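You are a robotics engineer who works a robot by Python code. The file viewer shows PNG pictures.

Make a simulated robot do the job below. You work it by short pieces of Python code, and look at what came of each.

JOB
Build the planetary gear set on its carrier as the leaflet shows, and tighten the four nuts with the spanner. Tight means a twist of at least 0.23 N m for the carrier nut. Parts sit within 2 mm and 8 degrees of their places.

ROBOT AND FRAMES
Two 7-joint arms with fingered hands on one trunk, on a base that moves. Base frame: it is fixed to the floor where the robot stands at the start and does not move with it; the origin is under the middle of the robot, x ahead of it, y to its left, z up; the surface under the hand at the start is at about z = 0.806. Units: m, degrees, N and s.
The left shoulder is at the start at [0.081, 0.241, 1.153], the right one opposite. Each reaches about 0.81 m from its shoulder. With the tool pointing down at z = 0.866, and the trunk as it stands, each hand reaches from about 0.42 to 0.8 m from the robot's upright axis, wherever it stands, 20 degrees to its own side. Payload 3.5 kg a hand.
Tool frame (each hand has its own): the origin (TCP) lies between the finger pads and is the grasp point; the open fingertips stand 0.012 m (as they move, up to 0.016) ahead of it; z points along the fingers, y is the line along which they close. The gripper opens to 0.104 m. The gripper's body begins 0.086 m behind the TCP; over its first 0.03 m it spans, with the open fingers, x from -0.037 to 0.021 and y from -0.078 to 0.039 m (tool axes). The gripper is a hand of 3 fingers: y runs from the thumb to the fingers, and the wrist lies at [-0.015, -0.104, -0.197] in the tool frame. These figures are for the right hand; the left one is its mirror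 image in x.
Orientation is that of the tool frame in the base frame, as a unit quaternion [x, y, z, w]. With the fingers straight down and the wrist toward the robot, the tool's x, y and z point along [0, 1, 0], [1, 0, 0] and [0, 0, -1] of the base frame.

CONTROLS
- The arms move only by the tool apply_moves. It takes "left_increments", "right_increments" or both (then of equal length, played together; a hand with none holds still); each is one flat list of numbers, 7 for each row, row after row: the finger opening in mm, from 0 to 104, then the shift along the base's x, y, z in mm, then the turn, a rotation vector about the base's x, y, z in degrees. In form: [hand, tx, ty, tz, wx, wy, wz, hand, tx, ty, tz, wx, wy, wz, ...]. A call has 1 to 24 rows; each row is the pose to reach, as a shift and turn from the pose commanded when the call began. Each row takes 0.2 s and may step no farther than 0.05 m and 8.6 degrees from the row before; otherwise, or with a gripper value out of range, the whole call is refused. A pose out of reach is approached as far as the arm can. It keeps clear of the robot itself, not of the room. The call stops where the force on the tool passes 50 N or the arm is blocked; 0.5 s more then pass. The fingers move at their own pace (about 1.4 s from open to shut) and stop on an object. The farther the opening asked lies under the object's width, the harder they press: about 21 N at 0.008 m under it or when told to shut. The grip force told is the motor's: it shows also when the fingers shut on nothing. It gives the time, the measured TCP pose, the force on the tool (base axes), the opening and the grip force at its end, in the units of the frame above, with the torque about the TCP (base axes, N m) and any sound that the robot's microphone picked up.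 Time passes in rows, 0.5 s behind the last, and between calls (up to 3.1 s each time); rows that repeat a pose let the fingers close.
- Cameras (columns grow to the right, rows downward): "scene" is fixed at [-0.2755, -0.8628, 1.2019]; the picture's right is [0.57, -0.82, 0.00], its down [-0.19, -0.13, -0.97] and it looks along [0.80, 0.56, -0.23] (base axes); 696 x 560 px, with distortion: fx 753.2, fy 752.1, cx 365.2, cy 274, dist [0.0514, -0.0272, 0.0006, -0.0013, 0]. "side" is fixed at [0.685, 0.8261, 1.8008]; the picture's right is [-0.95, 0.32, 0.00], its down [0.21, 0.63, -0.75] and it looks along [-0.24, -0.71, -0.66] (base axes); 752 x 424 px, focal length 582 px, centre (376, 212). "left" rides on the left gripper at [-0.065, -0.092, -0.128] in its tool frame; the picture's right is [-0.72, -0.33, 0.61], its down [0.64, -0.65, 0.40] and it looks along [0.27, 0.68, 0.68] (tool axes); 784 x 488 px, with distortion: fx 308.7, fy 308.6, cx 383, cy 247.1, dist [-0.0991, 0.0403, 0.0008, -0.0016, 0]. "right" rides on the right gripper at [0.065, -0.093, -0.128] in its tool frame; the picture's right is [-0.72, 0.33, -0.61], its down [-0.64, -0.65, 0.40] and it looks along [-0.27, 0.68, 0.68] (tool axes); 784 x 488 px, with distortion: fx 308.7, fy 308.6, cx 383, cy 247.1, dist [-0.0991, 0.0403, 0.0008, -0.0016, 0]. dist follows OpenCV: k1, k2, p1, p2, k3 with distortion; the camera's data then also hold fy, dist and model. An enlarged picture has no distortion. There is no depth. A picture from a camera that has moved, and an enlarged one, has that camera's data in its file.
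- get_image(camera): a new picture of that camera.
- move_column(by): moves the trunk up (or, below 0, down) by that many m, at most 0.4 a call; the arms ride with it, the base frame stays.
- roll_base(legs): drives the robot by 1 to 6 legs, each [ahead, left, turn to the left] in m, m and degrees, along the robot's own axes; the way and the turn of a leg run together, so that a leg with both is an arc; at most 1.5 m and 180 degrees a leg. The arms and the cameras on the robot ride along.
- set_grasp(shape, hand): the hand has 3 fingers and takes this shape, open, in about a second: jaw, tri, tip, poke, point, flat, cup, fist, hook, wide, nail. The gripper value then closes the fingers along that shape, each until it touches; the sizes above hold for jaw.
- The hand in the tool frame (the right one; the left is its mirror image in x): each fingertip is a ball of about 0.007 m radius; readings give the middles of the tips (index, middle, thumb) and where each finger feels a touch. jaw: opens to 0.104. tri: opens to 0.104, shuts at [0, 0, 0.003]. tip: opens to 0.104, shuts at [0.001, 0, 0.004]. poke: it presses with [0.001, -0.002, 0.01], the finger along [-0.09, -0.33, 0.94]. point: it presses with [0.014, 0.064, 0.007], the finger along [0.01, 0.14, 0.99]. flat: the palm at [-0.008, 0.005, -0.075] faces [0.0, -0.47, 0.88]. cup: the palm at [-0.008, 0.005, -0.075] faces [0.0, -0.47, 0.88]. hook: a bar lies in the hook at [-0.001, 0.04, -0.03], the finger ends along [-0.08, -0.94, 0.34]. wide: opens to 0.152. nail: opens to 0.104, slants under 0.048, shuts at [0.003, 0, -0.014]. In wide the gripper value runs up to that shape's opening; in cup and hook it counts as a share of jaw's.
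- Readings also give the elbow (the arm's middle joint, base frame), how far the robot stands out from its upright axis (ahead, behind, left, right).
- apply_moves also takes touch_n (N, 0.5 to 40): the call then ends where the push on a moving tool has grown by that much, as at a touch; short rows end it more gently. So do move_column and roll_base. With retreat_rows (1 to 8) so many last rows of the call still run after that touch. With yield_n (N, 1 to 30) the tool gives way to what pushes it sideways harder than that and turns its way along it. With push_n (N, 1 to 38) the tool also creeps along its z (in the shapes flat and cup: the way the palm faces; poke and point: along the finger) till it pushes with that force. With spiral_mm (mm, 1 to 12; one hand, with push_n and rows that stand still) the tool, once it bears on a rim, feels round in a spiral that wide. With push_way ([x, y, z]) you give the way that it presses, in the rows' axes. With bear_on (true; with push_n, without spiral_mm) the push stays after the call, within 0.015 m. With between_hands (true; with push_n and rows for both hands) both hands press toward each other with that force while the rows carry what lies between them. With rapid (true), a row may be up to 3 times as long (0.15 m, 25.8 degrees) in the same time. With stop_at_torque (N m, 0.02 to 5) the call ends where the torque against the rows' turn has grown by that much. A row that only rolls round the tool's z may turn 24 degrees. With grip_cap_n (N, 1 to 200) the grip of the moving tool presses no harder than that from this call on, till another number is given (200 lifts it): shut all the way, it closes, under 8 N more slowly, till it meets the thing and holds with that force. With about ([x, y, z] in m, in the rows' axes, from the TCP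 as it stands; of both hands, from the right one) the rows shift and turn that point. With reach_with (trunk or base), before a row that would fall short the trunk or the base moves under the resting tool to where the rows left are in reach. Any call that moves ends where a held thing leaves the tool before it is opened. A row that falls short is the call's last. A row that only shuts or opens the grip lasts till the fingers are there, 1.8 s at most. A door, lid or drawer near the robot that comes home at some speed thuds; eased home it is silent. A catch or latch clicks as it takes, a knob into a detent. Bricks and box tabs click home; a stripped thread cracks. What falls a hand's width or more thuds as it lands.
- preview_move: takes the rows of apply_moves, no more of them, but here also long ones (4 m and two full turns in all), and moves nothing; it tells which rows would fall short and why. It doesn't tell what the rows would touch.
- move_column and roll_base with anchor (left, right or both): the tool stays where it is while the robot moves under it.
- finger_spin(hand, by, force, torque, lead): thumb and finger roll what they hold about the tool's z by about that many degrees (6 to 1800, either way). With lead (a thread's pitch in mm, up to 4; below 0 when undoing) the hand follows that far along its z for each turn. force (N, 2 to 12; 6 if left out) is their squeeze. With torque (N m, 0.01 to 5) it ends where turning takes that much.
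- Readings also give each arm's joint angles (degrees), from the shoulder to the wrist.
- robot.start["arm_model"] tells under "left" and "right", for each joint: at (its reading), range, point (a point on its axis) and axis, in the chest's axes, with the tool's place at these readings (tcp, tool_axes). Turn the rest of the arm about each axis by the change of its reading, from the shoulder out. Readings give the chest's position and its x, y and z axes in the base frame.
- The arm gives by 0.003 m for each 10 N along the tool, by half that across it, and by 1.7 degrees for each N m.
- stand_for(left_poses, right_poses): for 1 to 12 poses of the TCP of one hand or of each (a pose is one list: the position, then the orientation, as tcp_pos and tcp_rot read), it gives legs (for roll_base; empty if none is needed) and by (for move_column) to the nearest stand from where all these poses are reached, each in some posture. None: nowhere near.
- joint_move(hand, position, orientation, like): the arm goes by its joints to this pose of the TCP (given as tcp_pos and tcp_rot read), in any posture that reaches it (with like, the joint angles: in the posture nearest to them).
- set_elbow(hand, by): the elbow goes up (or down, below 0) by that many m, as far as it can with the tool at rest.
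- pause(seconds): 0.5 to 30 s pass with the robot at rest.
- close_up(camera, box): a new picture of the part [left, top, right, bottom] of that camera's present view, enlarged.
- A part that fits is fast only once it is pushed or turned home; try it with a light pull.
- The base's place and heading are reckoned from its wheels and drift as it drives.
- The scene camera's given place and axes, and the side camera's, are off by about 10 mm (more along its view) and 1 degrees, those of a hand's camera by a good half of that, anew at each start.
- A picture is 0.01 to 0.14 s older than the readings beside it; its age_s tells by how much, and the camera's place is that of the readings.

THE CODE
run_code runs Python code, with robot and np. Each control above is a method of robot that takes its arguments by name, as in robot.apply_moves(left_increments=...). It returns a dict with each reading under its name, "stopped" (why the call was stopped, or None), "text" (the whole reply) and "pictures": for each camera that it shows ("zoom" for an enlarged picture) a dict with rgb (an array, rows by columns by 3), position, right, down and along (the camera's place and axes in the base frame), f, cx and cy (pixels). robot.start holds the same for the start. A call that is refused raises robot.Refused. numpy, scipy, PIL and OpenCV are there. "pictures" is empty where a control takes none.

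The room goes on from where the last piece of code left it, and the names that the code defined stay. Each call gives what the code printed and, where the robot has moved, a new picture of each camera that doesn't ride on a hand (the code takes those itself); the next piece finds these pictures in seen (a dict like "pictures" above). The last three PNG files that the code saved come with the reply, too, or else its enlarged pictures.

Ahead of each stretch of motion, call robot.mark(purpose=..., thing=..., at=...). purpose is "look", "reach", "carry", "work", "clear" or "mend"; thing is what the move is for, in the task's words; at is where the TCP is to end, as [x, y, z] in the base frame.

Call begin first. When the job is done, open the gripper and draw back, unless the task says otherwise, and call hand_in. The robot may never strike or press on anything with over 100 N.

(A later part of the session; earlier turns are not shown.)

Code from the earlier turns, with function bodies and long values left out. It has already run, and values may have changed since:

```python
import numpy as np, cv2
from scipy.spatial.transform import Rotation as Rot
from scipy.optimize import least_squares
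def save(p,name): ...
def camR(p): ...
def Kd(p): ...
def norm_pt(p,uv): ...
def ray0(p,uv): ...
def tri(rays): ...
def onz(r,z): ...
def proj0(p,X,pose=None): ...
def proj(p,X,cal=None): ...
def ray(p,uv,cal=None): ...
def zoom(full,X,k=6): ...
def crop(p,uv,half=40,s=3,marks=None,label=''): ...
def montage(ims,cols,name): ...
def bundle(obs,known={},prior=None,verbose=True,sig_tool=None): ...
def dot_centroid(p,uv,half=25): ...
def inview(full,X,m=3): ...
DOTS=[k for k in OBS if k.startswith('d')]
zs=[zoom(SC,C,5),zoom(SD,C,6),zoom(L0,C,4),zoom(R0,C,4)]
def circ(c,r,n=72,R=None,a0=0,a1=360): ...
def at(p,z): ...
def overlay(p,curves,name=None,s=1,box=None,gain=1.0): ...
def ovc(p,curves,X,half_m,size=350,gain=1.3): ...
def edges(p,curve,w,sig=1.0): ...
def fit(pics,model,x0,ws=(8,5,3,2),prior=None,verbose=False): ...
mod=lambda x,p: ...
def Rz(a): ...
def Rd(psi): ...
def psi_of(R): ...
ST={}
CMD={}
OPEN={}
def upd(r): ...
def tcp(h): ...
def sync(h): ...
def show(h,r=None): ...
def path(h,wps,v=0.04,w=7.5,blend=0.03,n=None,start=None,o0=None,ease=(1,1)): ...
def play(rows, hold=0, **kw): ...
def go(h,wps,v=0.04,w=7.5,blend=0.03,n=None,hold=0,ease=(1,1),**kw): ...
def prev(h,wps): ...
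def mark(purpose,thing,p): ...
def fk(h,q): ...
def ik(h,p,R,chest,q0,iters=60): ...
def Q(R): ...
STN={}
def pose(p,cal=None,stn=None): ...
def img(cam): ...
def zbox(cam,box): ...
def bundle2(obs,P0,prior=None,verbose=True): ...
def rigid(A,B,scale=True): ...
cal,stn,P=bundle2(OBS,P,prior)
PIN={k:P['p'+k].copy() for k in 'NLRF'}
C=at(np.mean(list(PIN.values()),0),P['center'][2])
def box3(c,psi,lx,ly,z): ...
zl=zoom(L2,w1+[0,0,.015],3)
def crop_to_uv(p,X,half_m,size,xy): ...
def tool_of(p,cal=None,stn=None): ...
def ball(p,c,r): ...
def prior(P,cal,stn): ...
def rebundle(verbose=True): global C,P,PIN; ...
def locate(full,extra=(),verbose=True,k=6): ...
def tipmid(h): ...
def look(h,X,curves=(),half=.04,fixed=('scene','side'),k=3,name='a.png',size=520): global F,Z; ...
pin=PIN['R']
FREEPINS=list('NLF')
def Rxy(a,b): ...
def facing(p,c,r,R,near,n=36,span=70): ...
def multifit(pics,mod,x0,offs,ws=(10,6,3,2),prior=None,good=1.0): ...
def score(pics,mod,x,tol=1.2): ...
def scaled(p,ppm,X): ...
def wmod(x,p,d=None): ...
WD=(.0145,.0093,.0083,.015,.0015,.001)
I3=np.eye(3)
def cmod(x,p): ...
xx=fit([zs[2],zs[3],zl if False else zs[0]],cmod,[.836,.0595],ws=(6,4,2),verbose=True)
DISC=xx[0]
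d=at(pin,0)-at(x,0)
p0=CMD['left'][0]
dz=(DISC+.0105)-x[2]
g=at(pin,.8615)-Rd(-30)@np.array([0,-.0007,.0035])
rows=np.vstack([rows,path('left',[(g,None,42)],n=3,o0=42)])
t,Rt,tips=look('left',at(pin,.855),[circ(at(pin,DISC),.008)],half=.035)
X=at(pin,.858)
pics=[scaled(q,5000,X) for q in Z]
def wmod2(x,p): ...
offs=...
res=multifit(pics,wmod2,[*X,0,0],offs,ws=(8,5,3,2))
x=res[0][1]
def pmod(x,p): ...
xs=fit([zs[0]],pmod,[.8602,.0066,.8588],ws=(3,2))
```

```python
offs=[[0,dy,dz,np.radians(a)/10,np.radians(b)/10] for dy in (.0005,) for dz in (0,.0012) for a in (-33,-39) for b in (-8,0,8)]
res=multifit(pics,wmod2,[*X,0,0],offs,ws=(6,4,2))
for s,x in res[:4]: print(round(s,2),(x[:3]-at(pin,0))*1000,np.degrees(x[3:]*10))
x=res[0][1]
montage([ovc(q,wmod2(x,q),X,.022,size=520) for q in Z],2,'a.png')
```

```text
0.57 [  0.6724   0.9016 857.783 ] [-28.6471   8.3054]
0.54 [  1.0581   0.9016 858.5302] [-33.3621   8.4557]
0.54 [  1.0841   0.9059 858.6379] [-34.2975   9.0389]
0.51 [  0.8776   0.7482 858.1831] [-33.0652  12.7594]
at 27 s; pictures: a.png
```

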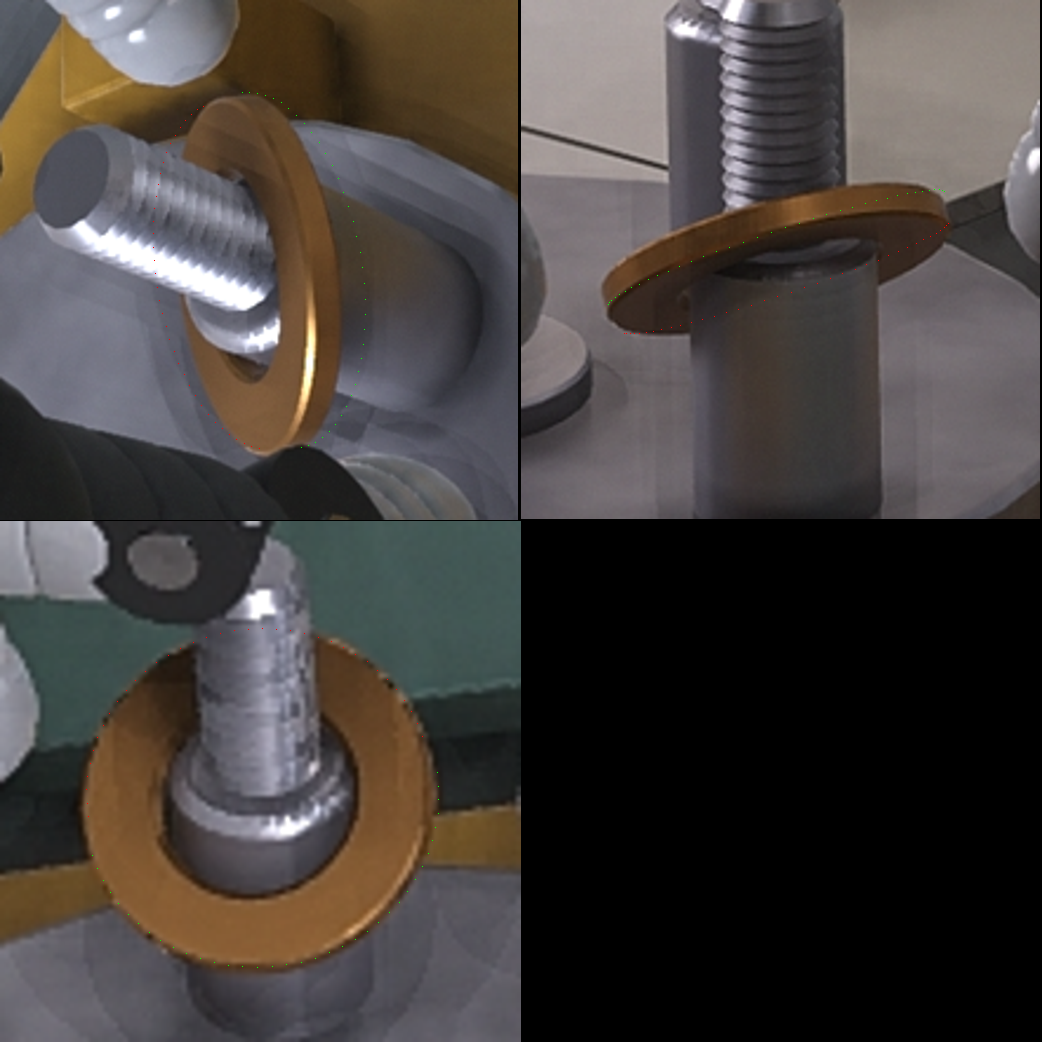

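```python
sil=[[(240,96),(285,130),(322,200),(340,300),(335,385),(310,438),(265,452),(222,415),(195,355),(183,300),(184,150),(205,108)],
     [(603-520,298),(700-520,220),(800-520,193),(890-520,183),(948-520,215),(885-520,285),(685-520,333),(625-520,328)],
     [(85,295),(130,170),(260,450),(437,280),(380,148),(150,415),(380,395)]]
sil=[np.array([crop_to_uv(q,X,.022,520,xy) for xy in s]) for q,s in zip(Z,sil)]
def hullres(q,pts3,uv):
    h=cv2.convexHull(proj(q,pts3).astype(np.float32)); return np.array([cv2.pointPolygonTest(h,(float(u),float(v)),True) for u,v in uv])/q['f']*np.linalg.norm(pts3[0]-pose(q)[0])*1000
def wsolid(x):
    R=Rxy(x[3]*10,x[4]*10); return np.vstack([circ(x[:3]+s*R[:,2]*hh,r,R=R) for s in(1,-1) for r,hh in((.0146,x[5]),(.015,x[5]-.0004))])
s=least_squares(lambda x:np.concatenate([hullres(q,wsolid(x),u) for q,u in zip(Z,sil)]),[*x,.0014],diff_step=None,x_scale=1e-3,jac=lambda x:np.array([(np.concatenate([hullres(q,wsolid(x+e),u)-hullres(q,wsolid(x-e),u) for q,u in zip(Z,sil)]))/2e-4 for e in np.eye(6)*1e-4]).T)
x=s.x; print((x[:3]-at(pin,0))*1000,np.degrees(x[3:5]*10),x[5],np.abs(s.fun).max())
n=Rxy(x[3]*10,x[4]*10)[:,2]; print(n,np.degrees(np.arccos(n[2])),'high side azimuth',np.degrees(np.arctan2(-n[1],-n[0])))
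montage([ovc(q,[wsolid(x)],X,.022,size=400) for q in Z],3,'a.png')
```

```text
[  0.682    1.1131 857.7644] [-31.5814  17.9473] 0.0012948149862704642 0.4315715647139936
[0.2927 0.515  0.8057] 36.32477618942774 high side azimuth -119.60902377911347
at 27 s; pictures: a.png
```

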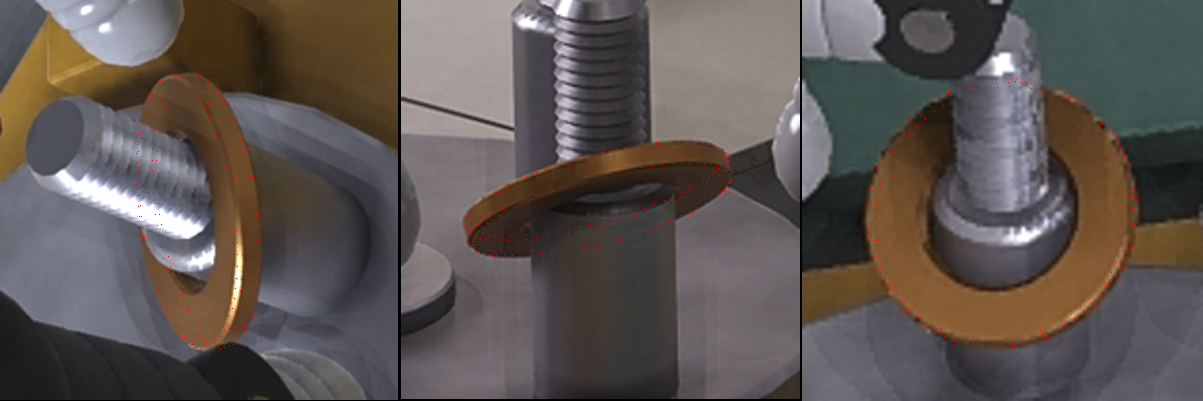

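```python
CMD['left']=(t,Rd(-30)); R=Rd(-30); ex=R[:,0]
g=x[:3]+[0,0,-.0004]-R@np.array([0,-.001,.0037])
rows=path('left',[(g,None,42)],n=2); rows=np.vstack([rows,rows[-1:]]); rows[-1,0]=20
r=play({'left':rows},hold=1,grip_cap_n=4)
print(ST['left_fingertips'],r.get('left_touch'),r.get('left_mean force'))
t,Rt,tips=look('left',at(pin,.858),[wsolid(x)],half=.03); print(tips[[0,2]].mean(0)-x[:3])
```

```text
t=28.5 left tcp [ 0.4981 -0.2552  0.8618] psi -29.5 err [1.7 0.6 0.7] [0.  0.  0.5] F [0.0, -1.0, -0.7] T [0.02, 0.01, 0.03] open 0.0247 grip 4.2 | stopped: None
    ["left joints allow a turn about the tool's z of: [110.0, -100.0]"]
[[-0.0002, 0.019, 0.0045], [0.0091, -0.0032, -0.0528], [-0.0004, -0.0228, 0.003]] [[-0.0002, 0.0149, 0.0042], None, [0.0002, -0.0157, 0.0028]] [0.71, 0.1, 0.08]
loc ['dR_nl', 'N'] maxres 0.1 stn [ 0.8 -1.6 -1.6] [-0.09 -0.04  0.08] tool [ 0.4975 -0.2553  0.8617] minus cmd [1.1 0.4 0.6] [-0.04  0.01  0.56]
[0.0002 0.0006 0.0001]
at 28 s; pictures: scene, side, a.png
```

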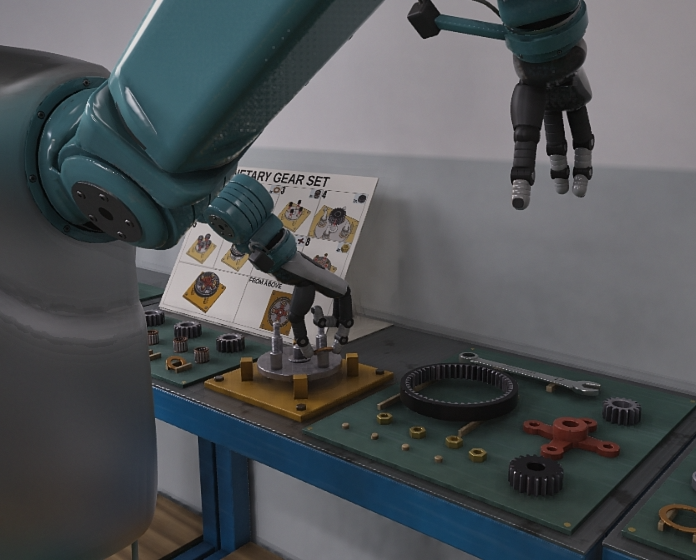

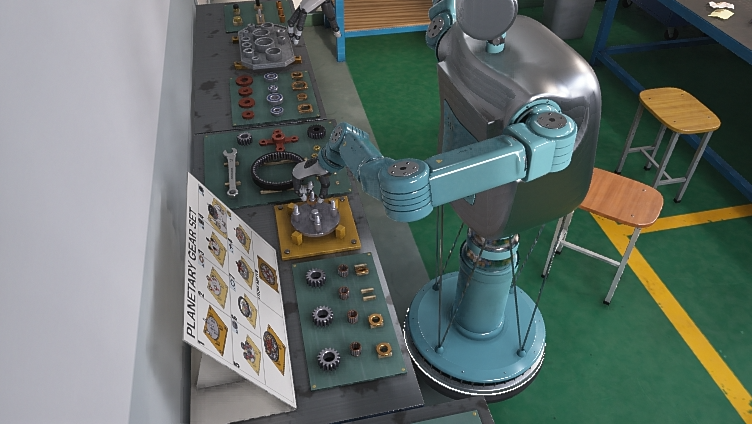

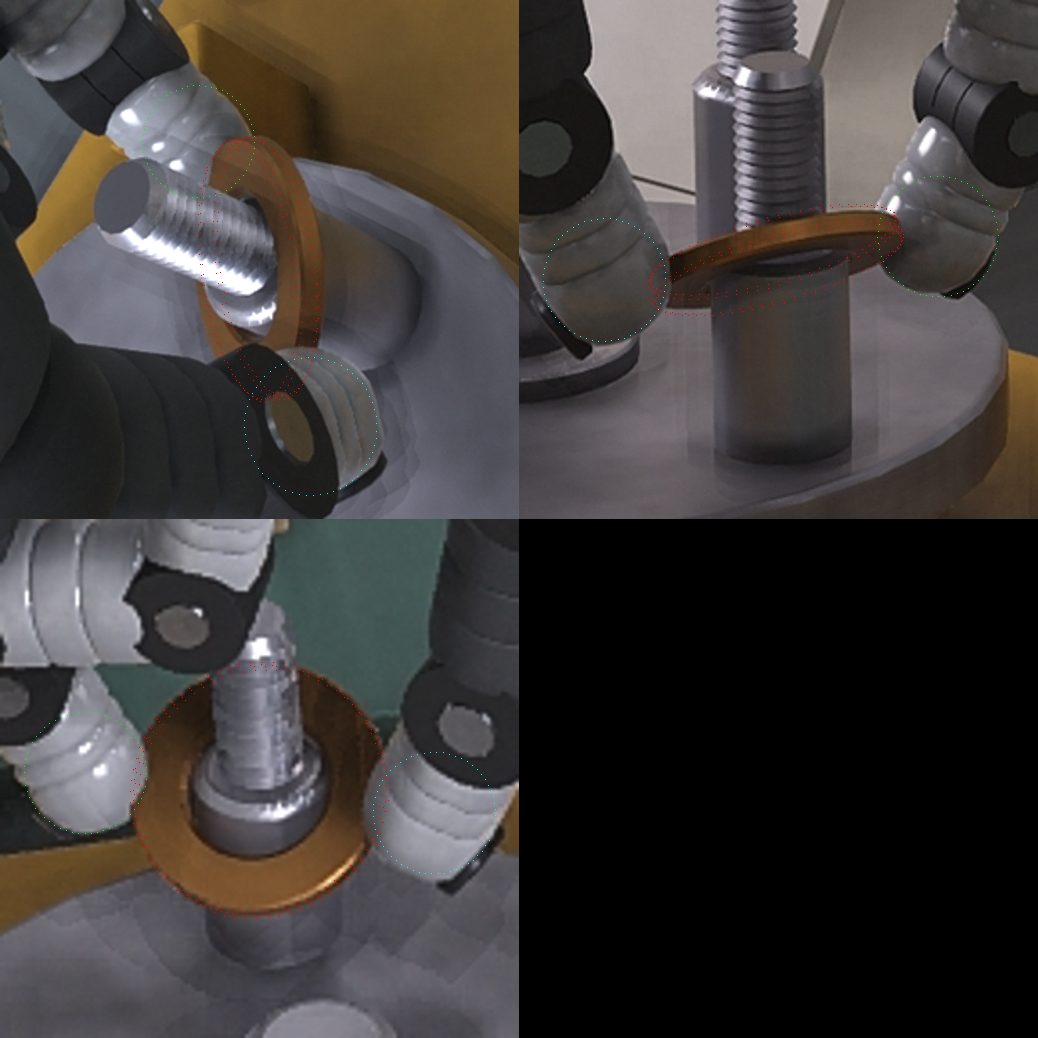

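```python
HIST=[]
c0=x[:3].copy(); p0=CMD['left'][0].copy(); pz=at(pin,0)
def wc(off,z): return (p0+(pz+ex*off+[0,0,z]-c0),None,None)
r=go('left',[wc(.001,.862),wc(0,.8665),wc(-.0012,.867),wc(-.0015,.8618)],v=.003,blend=.001,hold=1)
print(ST['left_fingertips'],r.get('left_touch'))
t,Rt,tips=look('left',at(pin,.860),[],half=.025); HIST.append((CMD['left'][0].copy(),t))
```

```text
t=30.8 left tcp [ 0.497  -0.2571  0.8646] psi -29.5 err [ 2.   1.1 -0.5] [0.  0.2 0.5] F [1.0, -0.3, -0.4] T [0.01, -0.01, -0.01] open 0.0198 grip 3.9 | stopped: stopped in row 10 (left hand): the held thing left the tool; the commanded pose is now the measured one
    ["left joints allow a turn about the tool's z of: [110.0, -100.0]", 'stopped in row 10 (left hand): the held thing left the tool; the commanded pose is now the measured one']
[[0.0002, 0.0139, 0.0034], [0.0089, -0.0033, -0.0551], [-0.0002, -0.0154, 0.0017]] [[0.0003, 0.0097, 0.0004], None, [0.0009, -0.0089, 0.0056]]
loc ['dR_nl', 'N', 'L'] maxres 0.5 stn [ 0.7 -0.3  0.3] [-0.28  0.04  0.07] tool [ 0.4958 -0.2584  0.8651] minus cmd [-1.2 -1.3  0.5] [-0.23 -0.07 -0.07]
at 31 s; pictures: scene, side, a.png
```

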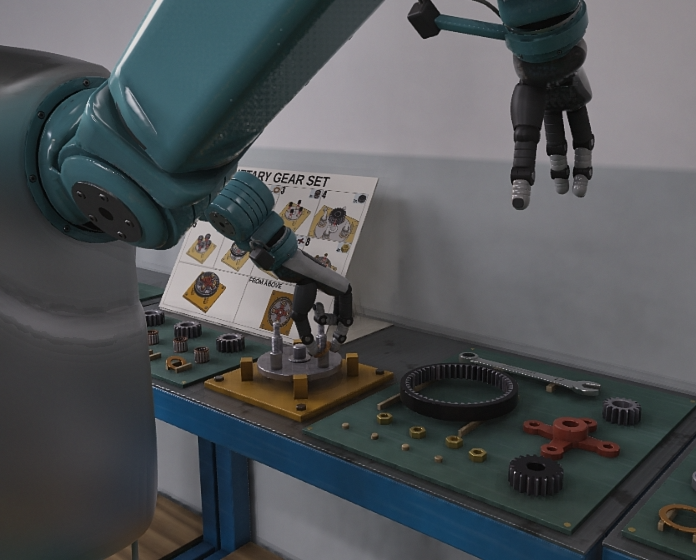

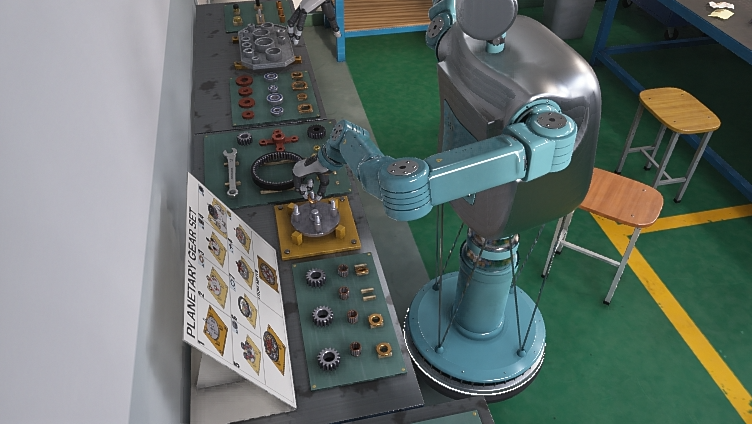

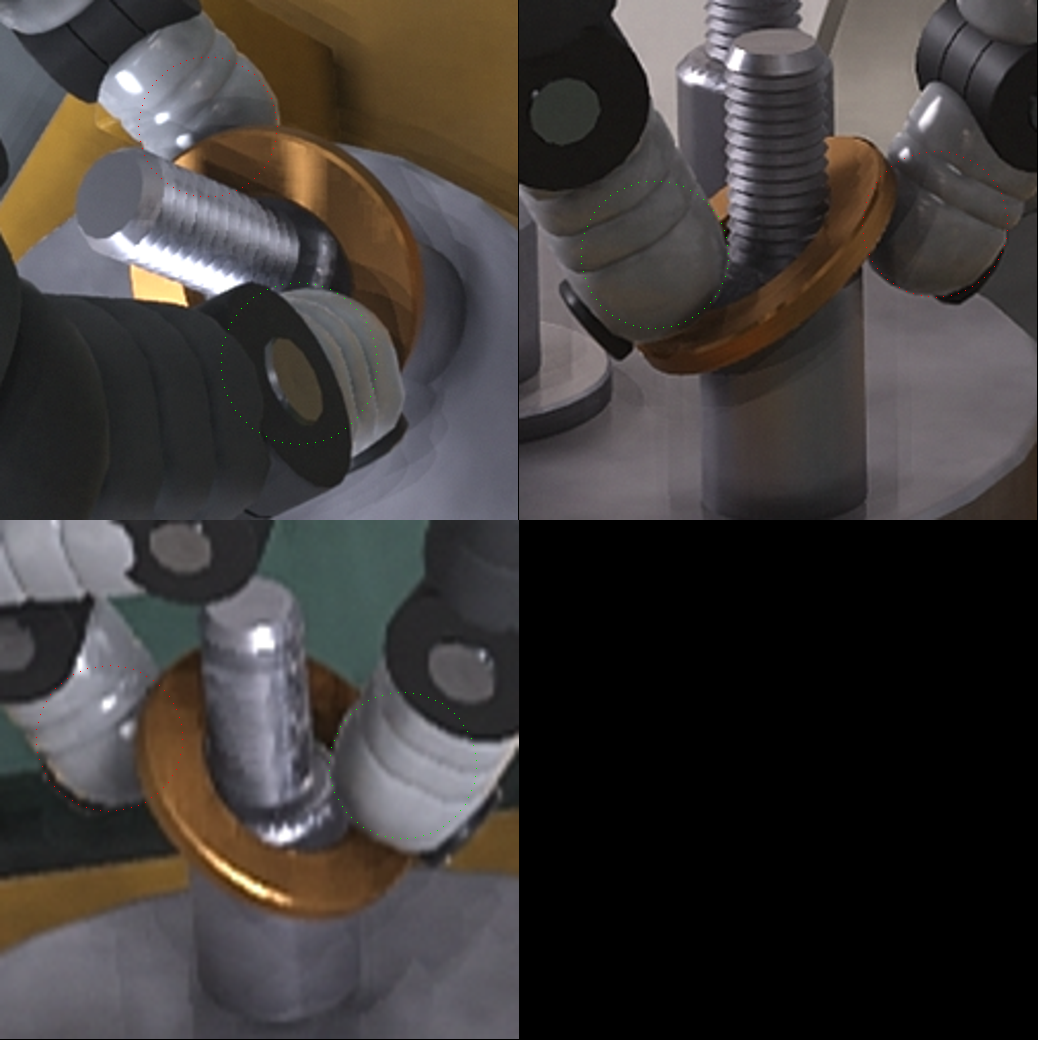

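```python
CMD['left']=(t,Rd(-30)); OPEN['left']=20
g=at(pin,.8475)-Rd(-30)@np.array([0,-.0007,.0033])
rows=np.array([[44,0,0,0,0,0,0],[44,0,0,0,0,0,0]],float); rows=np.vstack([rows,path('left',[(g,None,44)],n=4,o0=44)])
r=play({'left':rows})
X=at(pin,.855)
t,Rt,tips=look('left',X,[],half=.035); HIST.append((CMD['left'][0].copy(),t)); print(tips[[0,2]]-at(pin,0))
```

```text
t=33.5 left tcp [ 0.4953 -0.2556  0.8523] psi -29.3 err [-0.2  1.1  1.5] [0.  0.2 0.7] F [2.3, 1.5, 1.6] T [-0.02, 0.08, -0.02] open 0.0428 grip 0.0 | stopped: None
    ["left joints allow a turn about the tool's z of: [40.0, -100.0]"]
loc [] maxres 0.0 stn [0. 0. 0.] [0. 0. 0.] tool [ 0.4956 -0.2533  0.8528] minus cmd [0.1 3.4 2. ] [0.01 0.01 0.57]
[[ 0.0252 -0.011   0.8485]
 [-0.0261  0.0183  0.8499]]
at 33 s; pictures: scene, side, a.png
```

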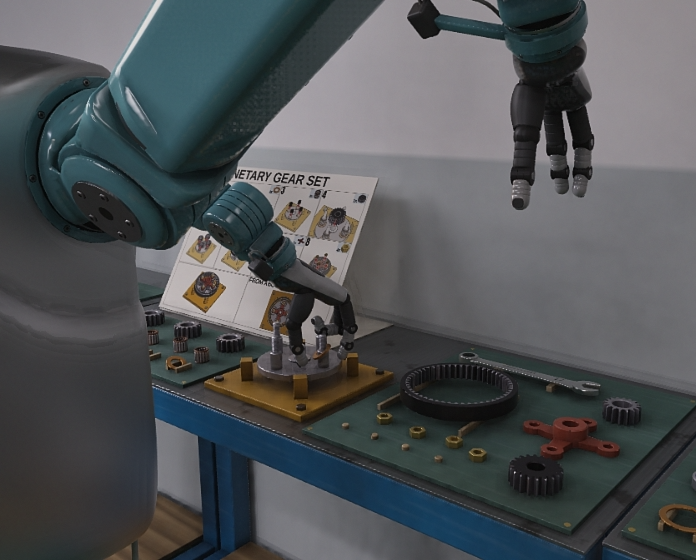

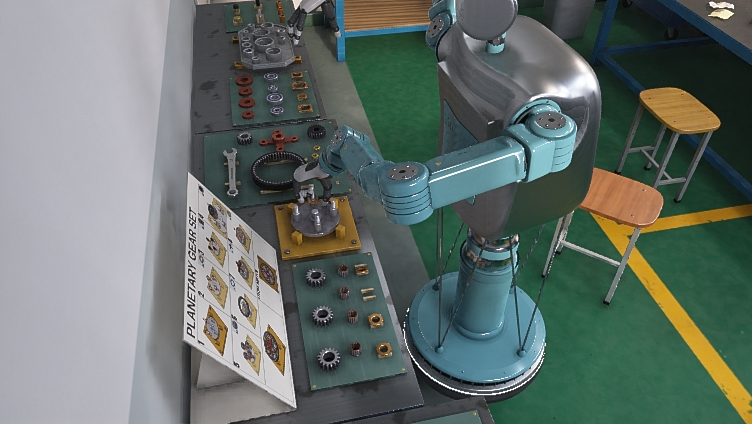

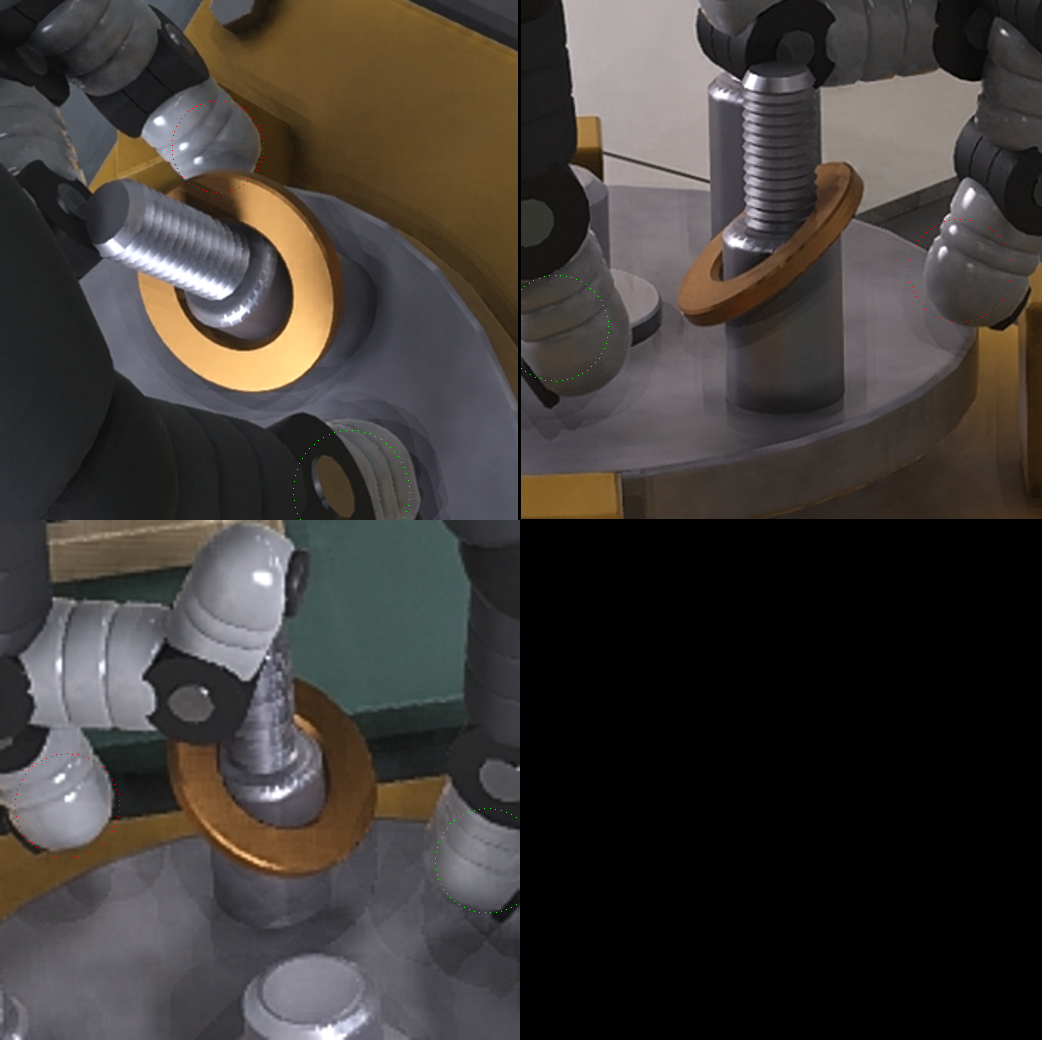

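```python
lib8=r'''
def locate(full,extra=(),verbose=True,k=6):
    st=full['st']; O=list(extra); used=[]
    def solve():
        def f(s):
            r=[proj0(z,X,pose(z,None,{st:s}))[0]-c for z,X,c in O]
            return np.r_[np.ravel(r)/.8,s/np.array([.0012]*3+[.002]*3)]
        s=least_squares(f,STN[st],x_scale=1e-3,loss='soft_l1',f_scale=2); STN[st]=s.x; return s
    for kk in DOTS:
        if inview(full,P[kk],12):
            o,R=pose(full); dist=np.linalg.norm(P[kk]-o)
            if dist>.42: continue
            z=zoom(full,P[kk]); uv=proj(z,P[kk])[0]; c=dot_centroid(z,uv,int(min(130,z['f']*.011/dist)))
            if c is not None and np.linalg.norm(c-uv)/z['f']*dist<.0055:
                px=z['rgb'][int(c[1]),int(c[0])].astype(float)
                if px[0]>px[2]*1.4 and px[1]>px[2]*1.25:
                    X=onz(ray(z,c),P[kk][2]); mod=lambda x,p:[circ([x[0],x[1],P[kk][2]],x[2],40)]
                    x=fit([z],mod,[X[0],X[1],.003],ws=(5,3))
                    if score([z],mod,x,1.5)>.75 and abs(x[2]-.003)<.0006: O.append((z,P[kk],proj(z,at(x,P[kk][2]))[0])); used.append(kk); solve()
    for rep in (0,1):
      for kk in FREEPINS:
        X=PIN[kk]
        if kk not in used and inview(full,X,12):
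            z=zoom(full,X); o,R=pose(full); sc=z['f']/np.linalg.norm(X-o)
            mod=lambda x,p:[circ([x[0],x[1],X[2]],.004,48)]
            g=[(0,0)]+[(r*np.cos(a),r*np.sin(a)) for r,n in ((.0011,6),(.0023,10),(.0036,14)) for a in np.arange(n)*2*np.pi/n]
            best=None
            for dx,dy in (g[:7] if len(O)>1 else g):
                x=fit([z],mod,X[:2]+[dx,dy],ws=(max(round(sc*.0008),4),3)); good=score([z],mod,x,1.)
                if best is None or good>best[0]: best=(good,x)
                if good>.8: break
            if best[0]>.66: O.append((z,X,proj(z,at(best[1],X[2]))[0])); used.append(kk); solve()
      if len(O)>1 or not O: break
    s=solve(); full['locobs']=O
    t,Rt=tool_of(full)
    if verbose: print('loc',used,'maxres %.1f'%(np.abs(s.fun[:-6]).max()*.8 if O else 0),'stn',(s.x[:3]*1000).round(1),np.degrees(s.x[3:]).round(2),'tool',t,'minus cmd',((t-CMD[full['cam']][0])*1000).round(1),Rot.from_matrix(Rt@CMD[full['cam']][1].T).as_rotvec(degrees=True).round(2))
    return t,Rt
'''
open('lib8.py','w').write(lib8); exec(lib8)
FREEPINS=list('RNLF')
t,Rt=locate(F); tips=t+F['tips']@Rt.T; print(tips[[0,2]]-at(pin,0))
sil=[[(225,172),(290,195),(330,245),(342,300),(318,360),(255,391),(195,372),(155,325),(140,282)],
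     [(678-520,305),(692-520,270),(845-520,162),(863-520,190),(845-520,232),(700-520,325)],
     [(171,250),(185,295),(225,335),(290,355),(350,333),(376,280),(355,205),(305,160)]]
sil=[np.array([crop_to_uv(q,X,.035,520,xy) for xy in s]) for q,s in zip(Z,sil)]
```

```text
loc ['dR_nl', 'R', 'N', 'L'] maxres 1.6 stn [ 0.6 -2.1 -0.9] [-0.17  0.19 -0.01] tool [ 0.4957 -0.2558  0.8515] minus cmd [0.2 0.9 0.7] [-0.16  0.21  0.57]
[[ 0.0253 -0.0135  0.8471]
 [-0.0259  0.0158  0.8486]]
at 33 s; pictures: 291_zoom.png, 292_zoom.png, 293_zoom.png
```

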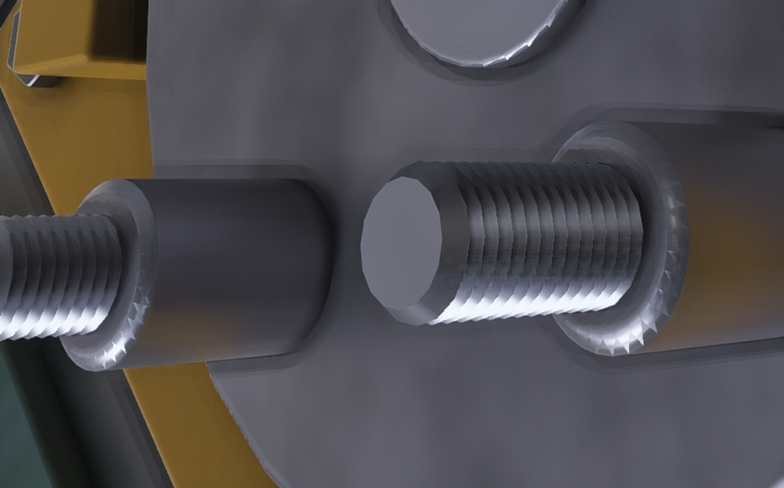

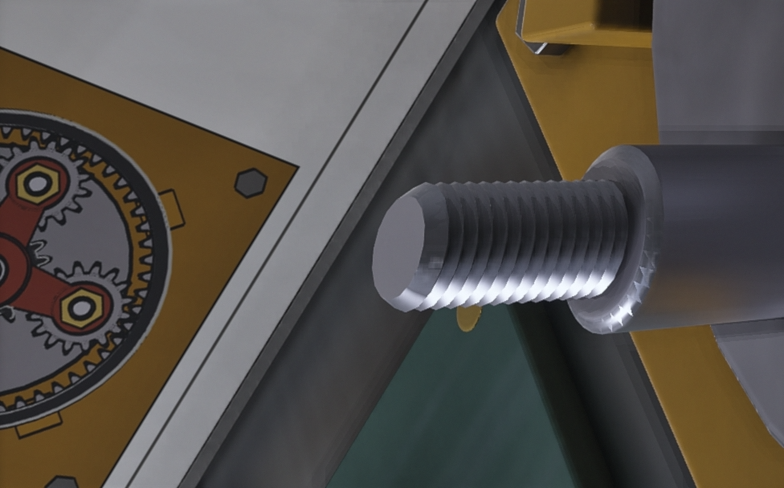

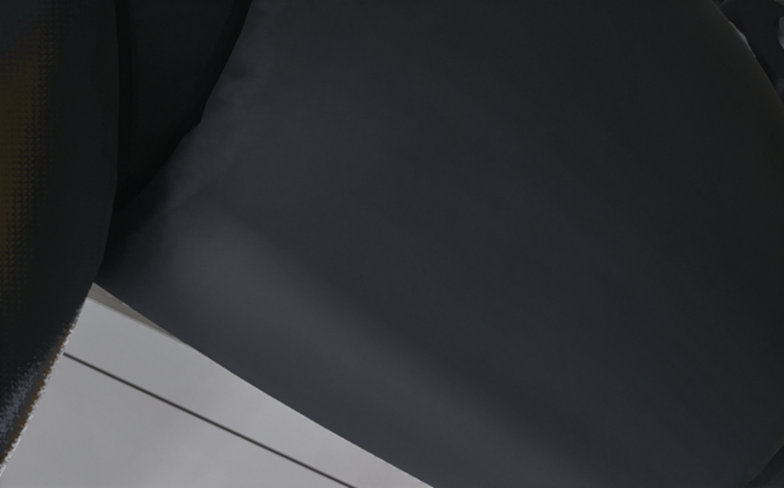

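```python
keep=STN[F['st']].copy(); STN[F['st']]=np.zeros(6)
sil[0]=np.array([crop_to_uv(Z[0],X,.035,520,xy) for xy in [(225,172),(290,195),(330,245),(342,300),(318,360),(255,391),(195,372),(155,325),(140,282)]])
STN[F['st']]=keep
def silfit(Zs,sil,solid,x0):
    f=lambda x:np.concatenate([hullres(q,solid(x),u) for q,u in zip(Zs,sil)])
    s=least_squares(f,x0,x_scale=1e-3,jac=lambda x:np.array([(f(x+e)-f(x-e))/2e-4 for e in np.eye(len(x0))*1e-4]).T); return s.x,np.abs(s.fun).max()
ws_=lambda x:wsolid([*x,.00125])
x,e=silfit(Z,sil,ws_,[*at(pin,.857),np.radians(-20)/10,np.radians(-35)/10])
n=Rxy(x[3]*10,x[4]*10)[:,2]; az=np.degrees(np.arctan2(n[1],n[0])); th=np.degrees(np.arccos(n[2]))
low=x[:3]+.015*np.array([np.cos(np.radians(az))*n[2],np.sin(np.radians(az))*n[2],-np.sin(np.radians(th))])
print(e,(x[:3]-at(pin,0))*1000,'tilt',th,'low azimuth',az,'low rim',(low-at(pin,0))*1000)
montage([ovc(q,[ws_(x)],X,.022,size=400) for q in Z],3,'a.png')
```

```text
0.5778782283263438 [ -1.1196   1.0226 857.5946] tilt 36.14747930976107 low azimuth 130.3743463811273 low rim [ -8.9658  10.2502 848.7466]
at 33 s; pictures: a.png
```

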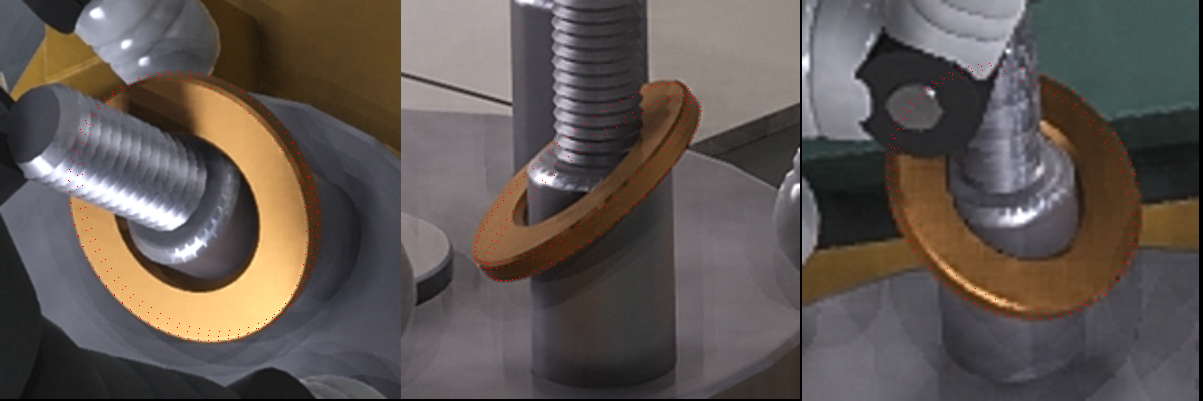

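```python
CMD['left']=(t-[0,.0004,.0005],Rd(-30)); u=np.array([np.cos(np.radians(az)),np.sin(np.radians(az)),0]); R=Rd(-29.5)
TH=np.array([0,-.0257,.003])
def thumb_at(r,z): return at(pin,z)+u*r-R@TH
g=thumb_at(.0203,.8452)
r=go('left',[(at(thumb_at(.025,0),.8505),None,38),(thumb_at(.023,.8452),None,36),(g,None,36)],v=.005,blend=.002,hold=1)
t,Rt,tips=look('left',X,[ws_(x)],half=.035); HIST.append((CMD['left'][0].copy(),t)); d=tips[2]-at(pin,0); print(F['tips'],d,d@u)
```

```text
t=35.0 left tcp [ 0.5047 -0.254   0.8495] psi -29.5 err [ 0.6 -0.4  1.3] [0.  0.  0.5] F [-1.1, 0.6, -0.1] T [0.0, 0.04, 0.03] open 0.0358 grip 0.1 | stopped: None
    ["left joints allow a turn about the tool's z of: [110.0, -100.0]"]
loc ['dR_nl', 'dR_fl', 'R', 'N', 'L'] maxres 1.8 stn [-0.3 -1.4 -0.6] [-0.11  0.    0.07] tool [ 0.5039 -0.2537  0.8486] minus cmd [-0.2 -0.2  0.4] [-0.13  0.16  0.47]
[[ 0.      0.0267  0.0039]
 [ 0.0091 -0.0038 -0.0476]
 [-0.0003 -0.0255  0.0033]] [-0.0134  0.0149  0.8454] 0.02002380244809615
at 35 s; pictures: scene, side, a.png
```

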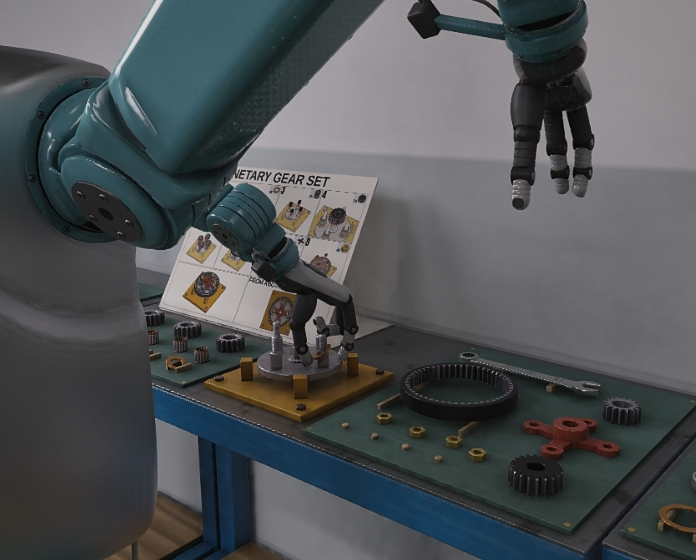

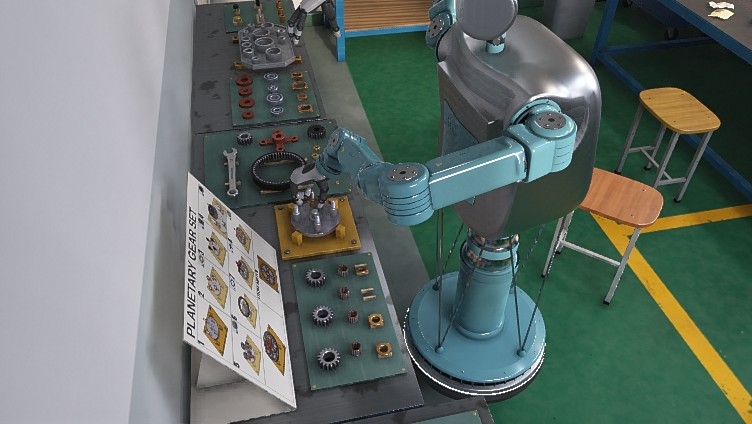

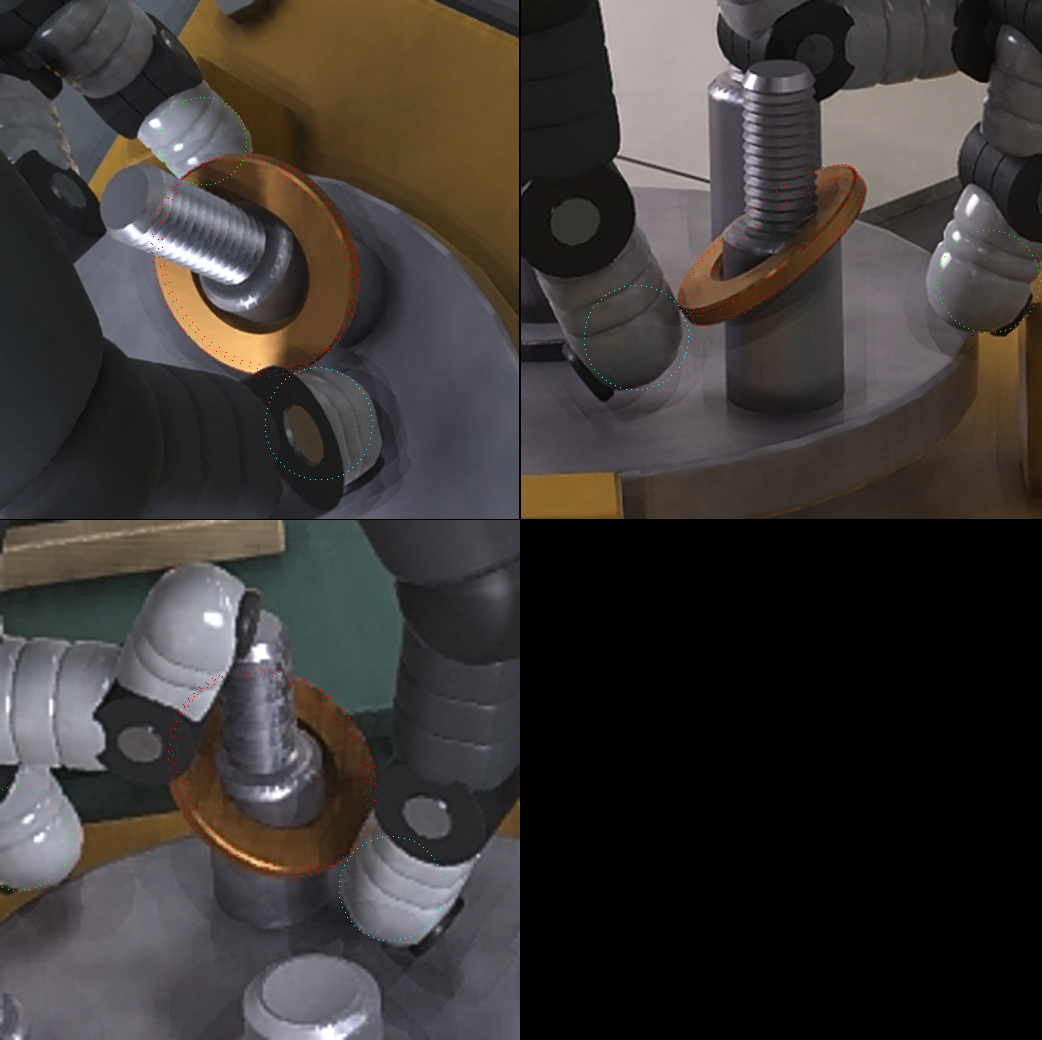

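```python
p0=CMD['left'][0].copy()
r=go('left',[(p0-u*.0009+[0,0,.0005],None,None),(p0-u*.0005+[0,0,.005],None,None),(p0+[0,0,.0092],None,None)],v=.002,blend=.001)
t,Rt,tips=look('left',X,[],half=.035); HIST.append((CMD['left'][0].copy(),t)); d=tips[2]-at(pin,0); print(d,d@u,r.get('left_touch'))
```

```text
t=36.9 left tcp [ 0.5045 -0.2527  0.8573] psi -29.5 err [ 0.4  0.9 -0.1] [0.  0.  0.5] F [-1.2, 1.3, 0.3] T [-0.01, -0.04, -0.01] open 0.0353 grip 0.1 | stopped: None
    ["left joints allow a turn about the tool's z of: [110.0, -100.0]"]
loc ['dR_nl', 'dR_fl', 'R', 'N', 'L'] maxres 1.8 stn [ 0.7 -0.1 -0.8] [-0.13  0.03  0.06] tool [ 0.504  -0.2539  0.857 ] minus cmd [-0.1 -0.3 -0.4] [-0.13  0.15  0.51]
[-0.0132  0.0148  0.8537] 0.01980911281993261 [None, None, [-0.0009, -0.0197, 0.0022]]
at 37 s; pictures: scene, side, a.png
```

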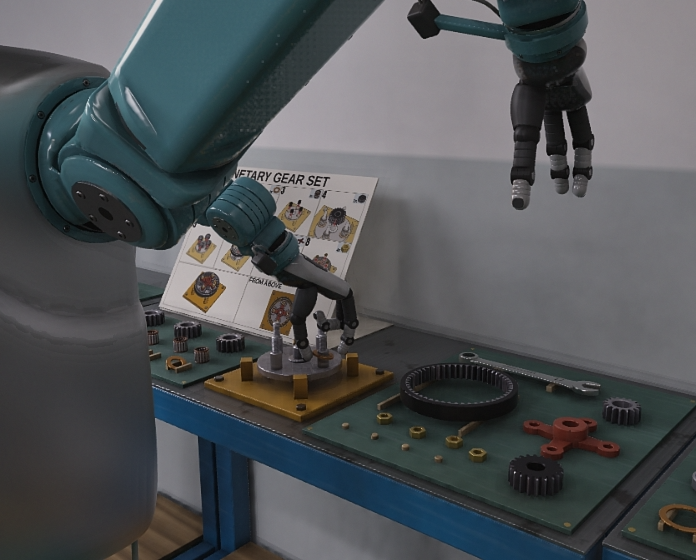

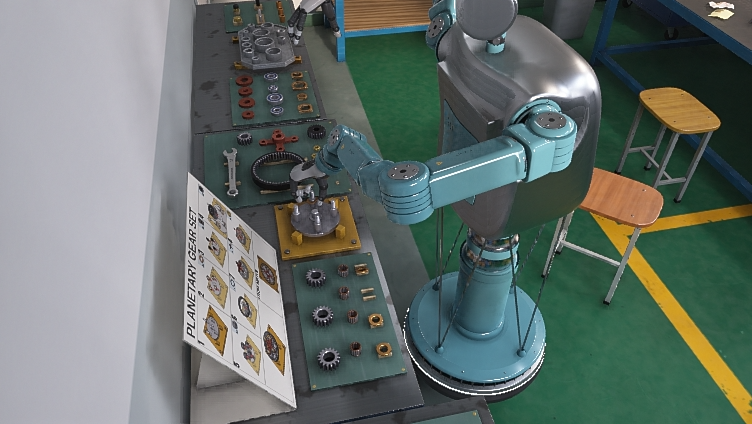

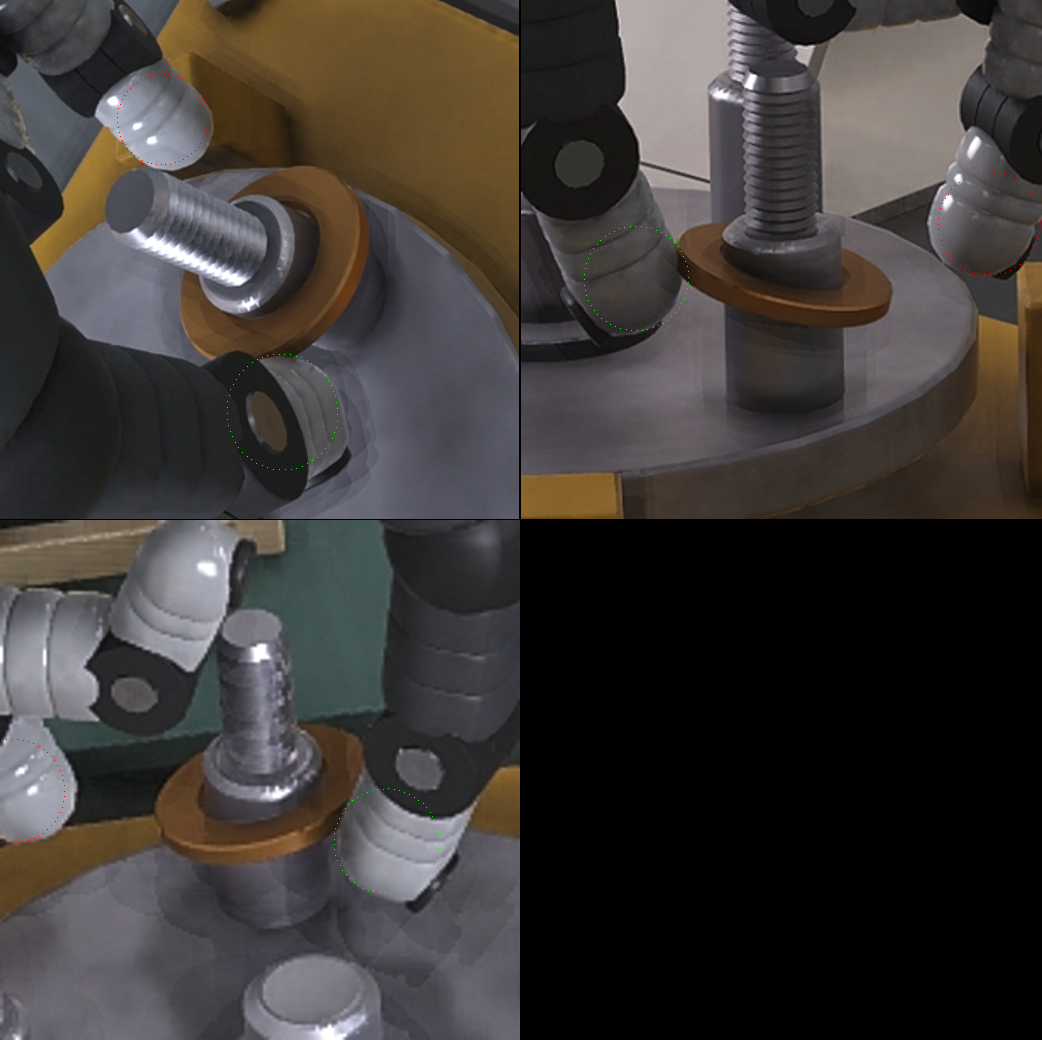

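```python
p0=CMD['left'][0].copy()
mark('clear','second washer',p0+u*.005+[0,0,-.005])
r=go('left',[(p0+u*.0005+[0,0,-.005],None,None),(p0+u*.005+[0,0,-.005],None,None)],v=.003,blend=.001,hold=1)
t,Rt,tips=look('left',at(pin,.85),[circ(at(pin,DISC+.0025),.0146)],half=.035); HIST.append((CMD['left'][0].copy(),t))
```

```text
t=38.3 left tcp [ 0.5013 -0.2513  0.8538] psi -29.5 err [ 0.4 -1.5  1.4] [0.  0.  0.5] F [-0.8, 0.1, 1.1] T [-0.02, 0.02, 0.04] open 0.0359 grip 0.1 | stopped: None
    ["left joints allow a turn about the tool's z of: [110.0, -100.0]"]
loc ['dL_fr', 'dR_nl', 'dR_fl', 'R', 'N', 'L'] maxres 2.9 stn [ 0.4 -0.1 -1.1] [-0.04  0.06  0.08] tool [ 0.5006 -0.2501  0.8528] minus cmd [-0.2 -0.4  0.4] [-0.04  0.08  0.52]
at 38 s; pictures: scene, side, a.png
```

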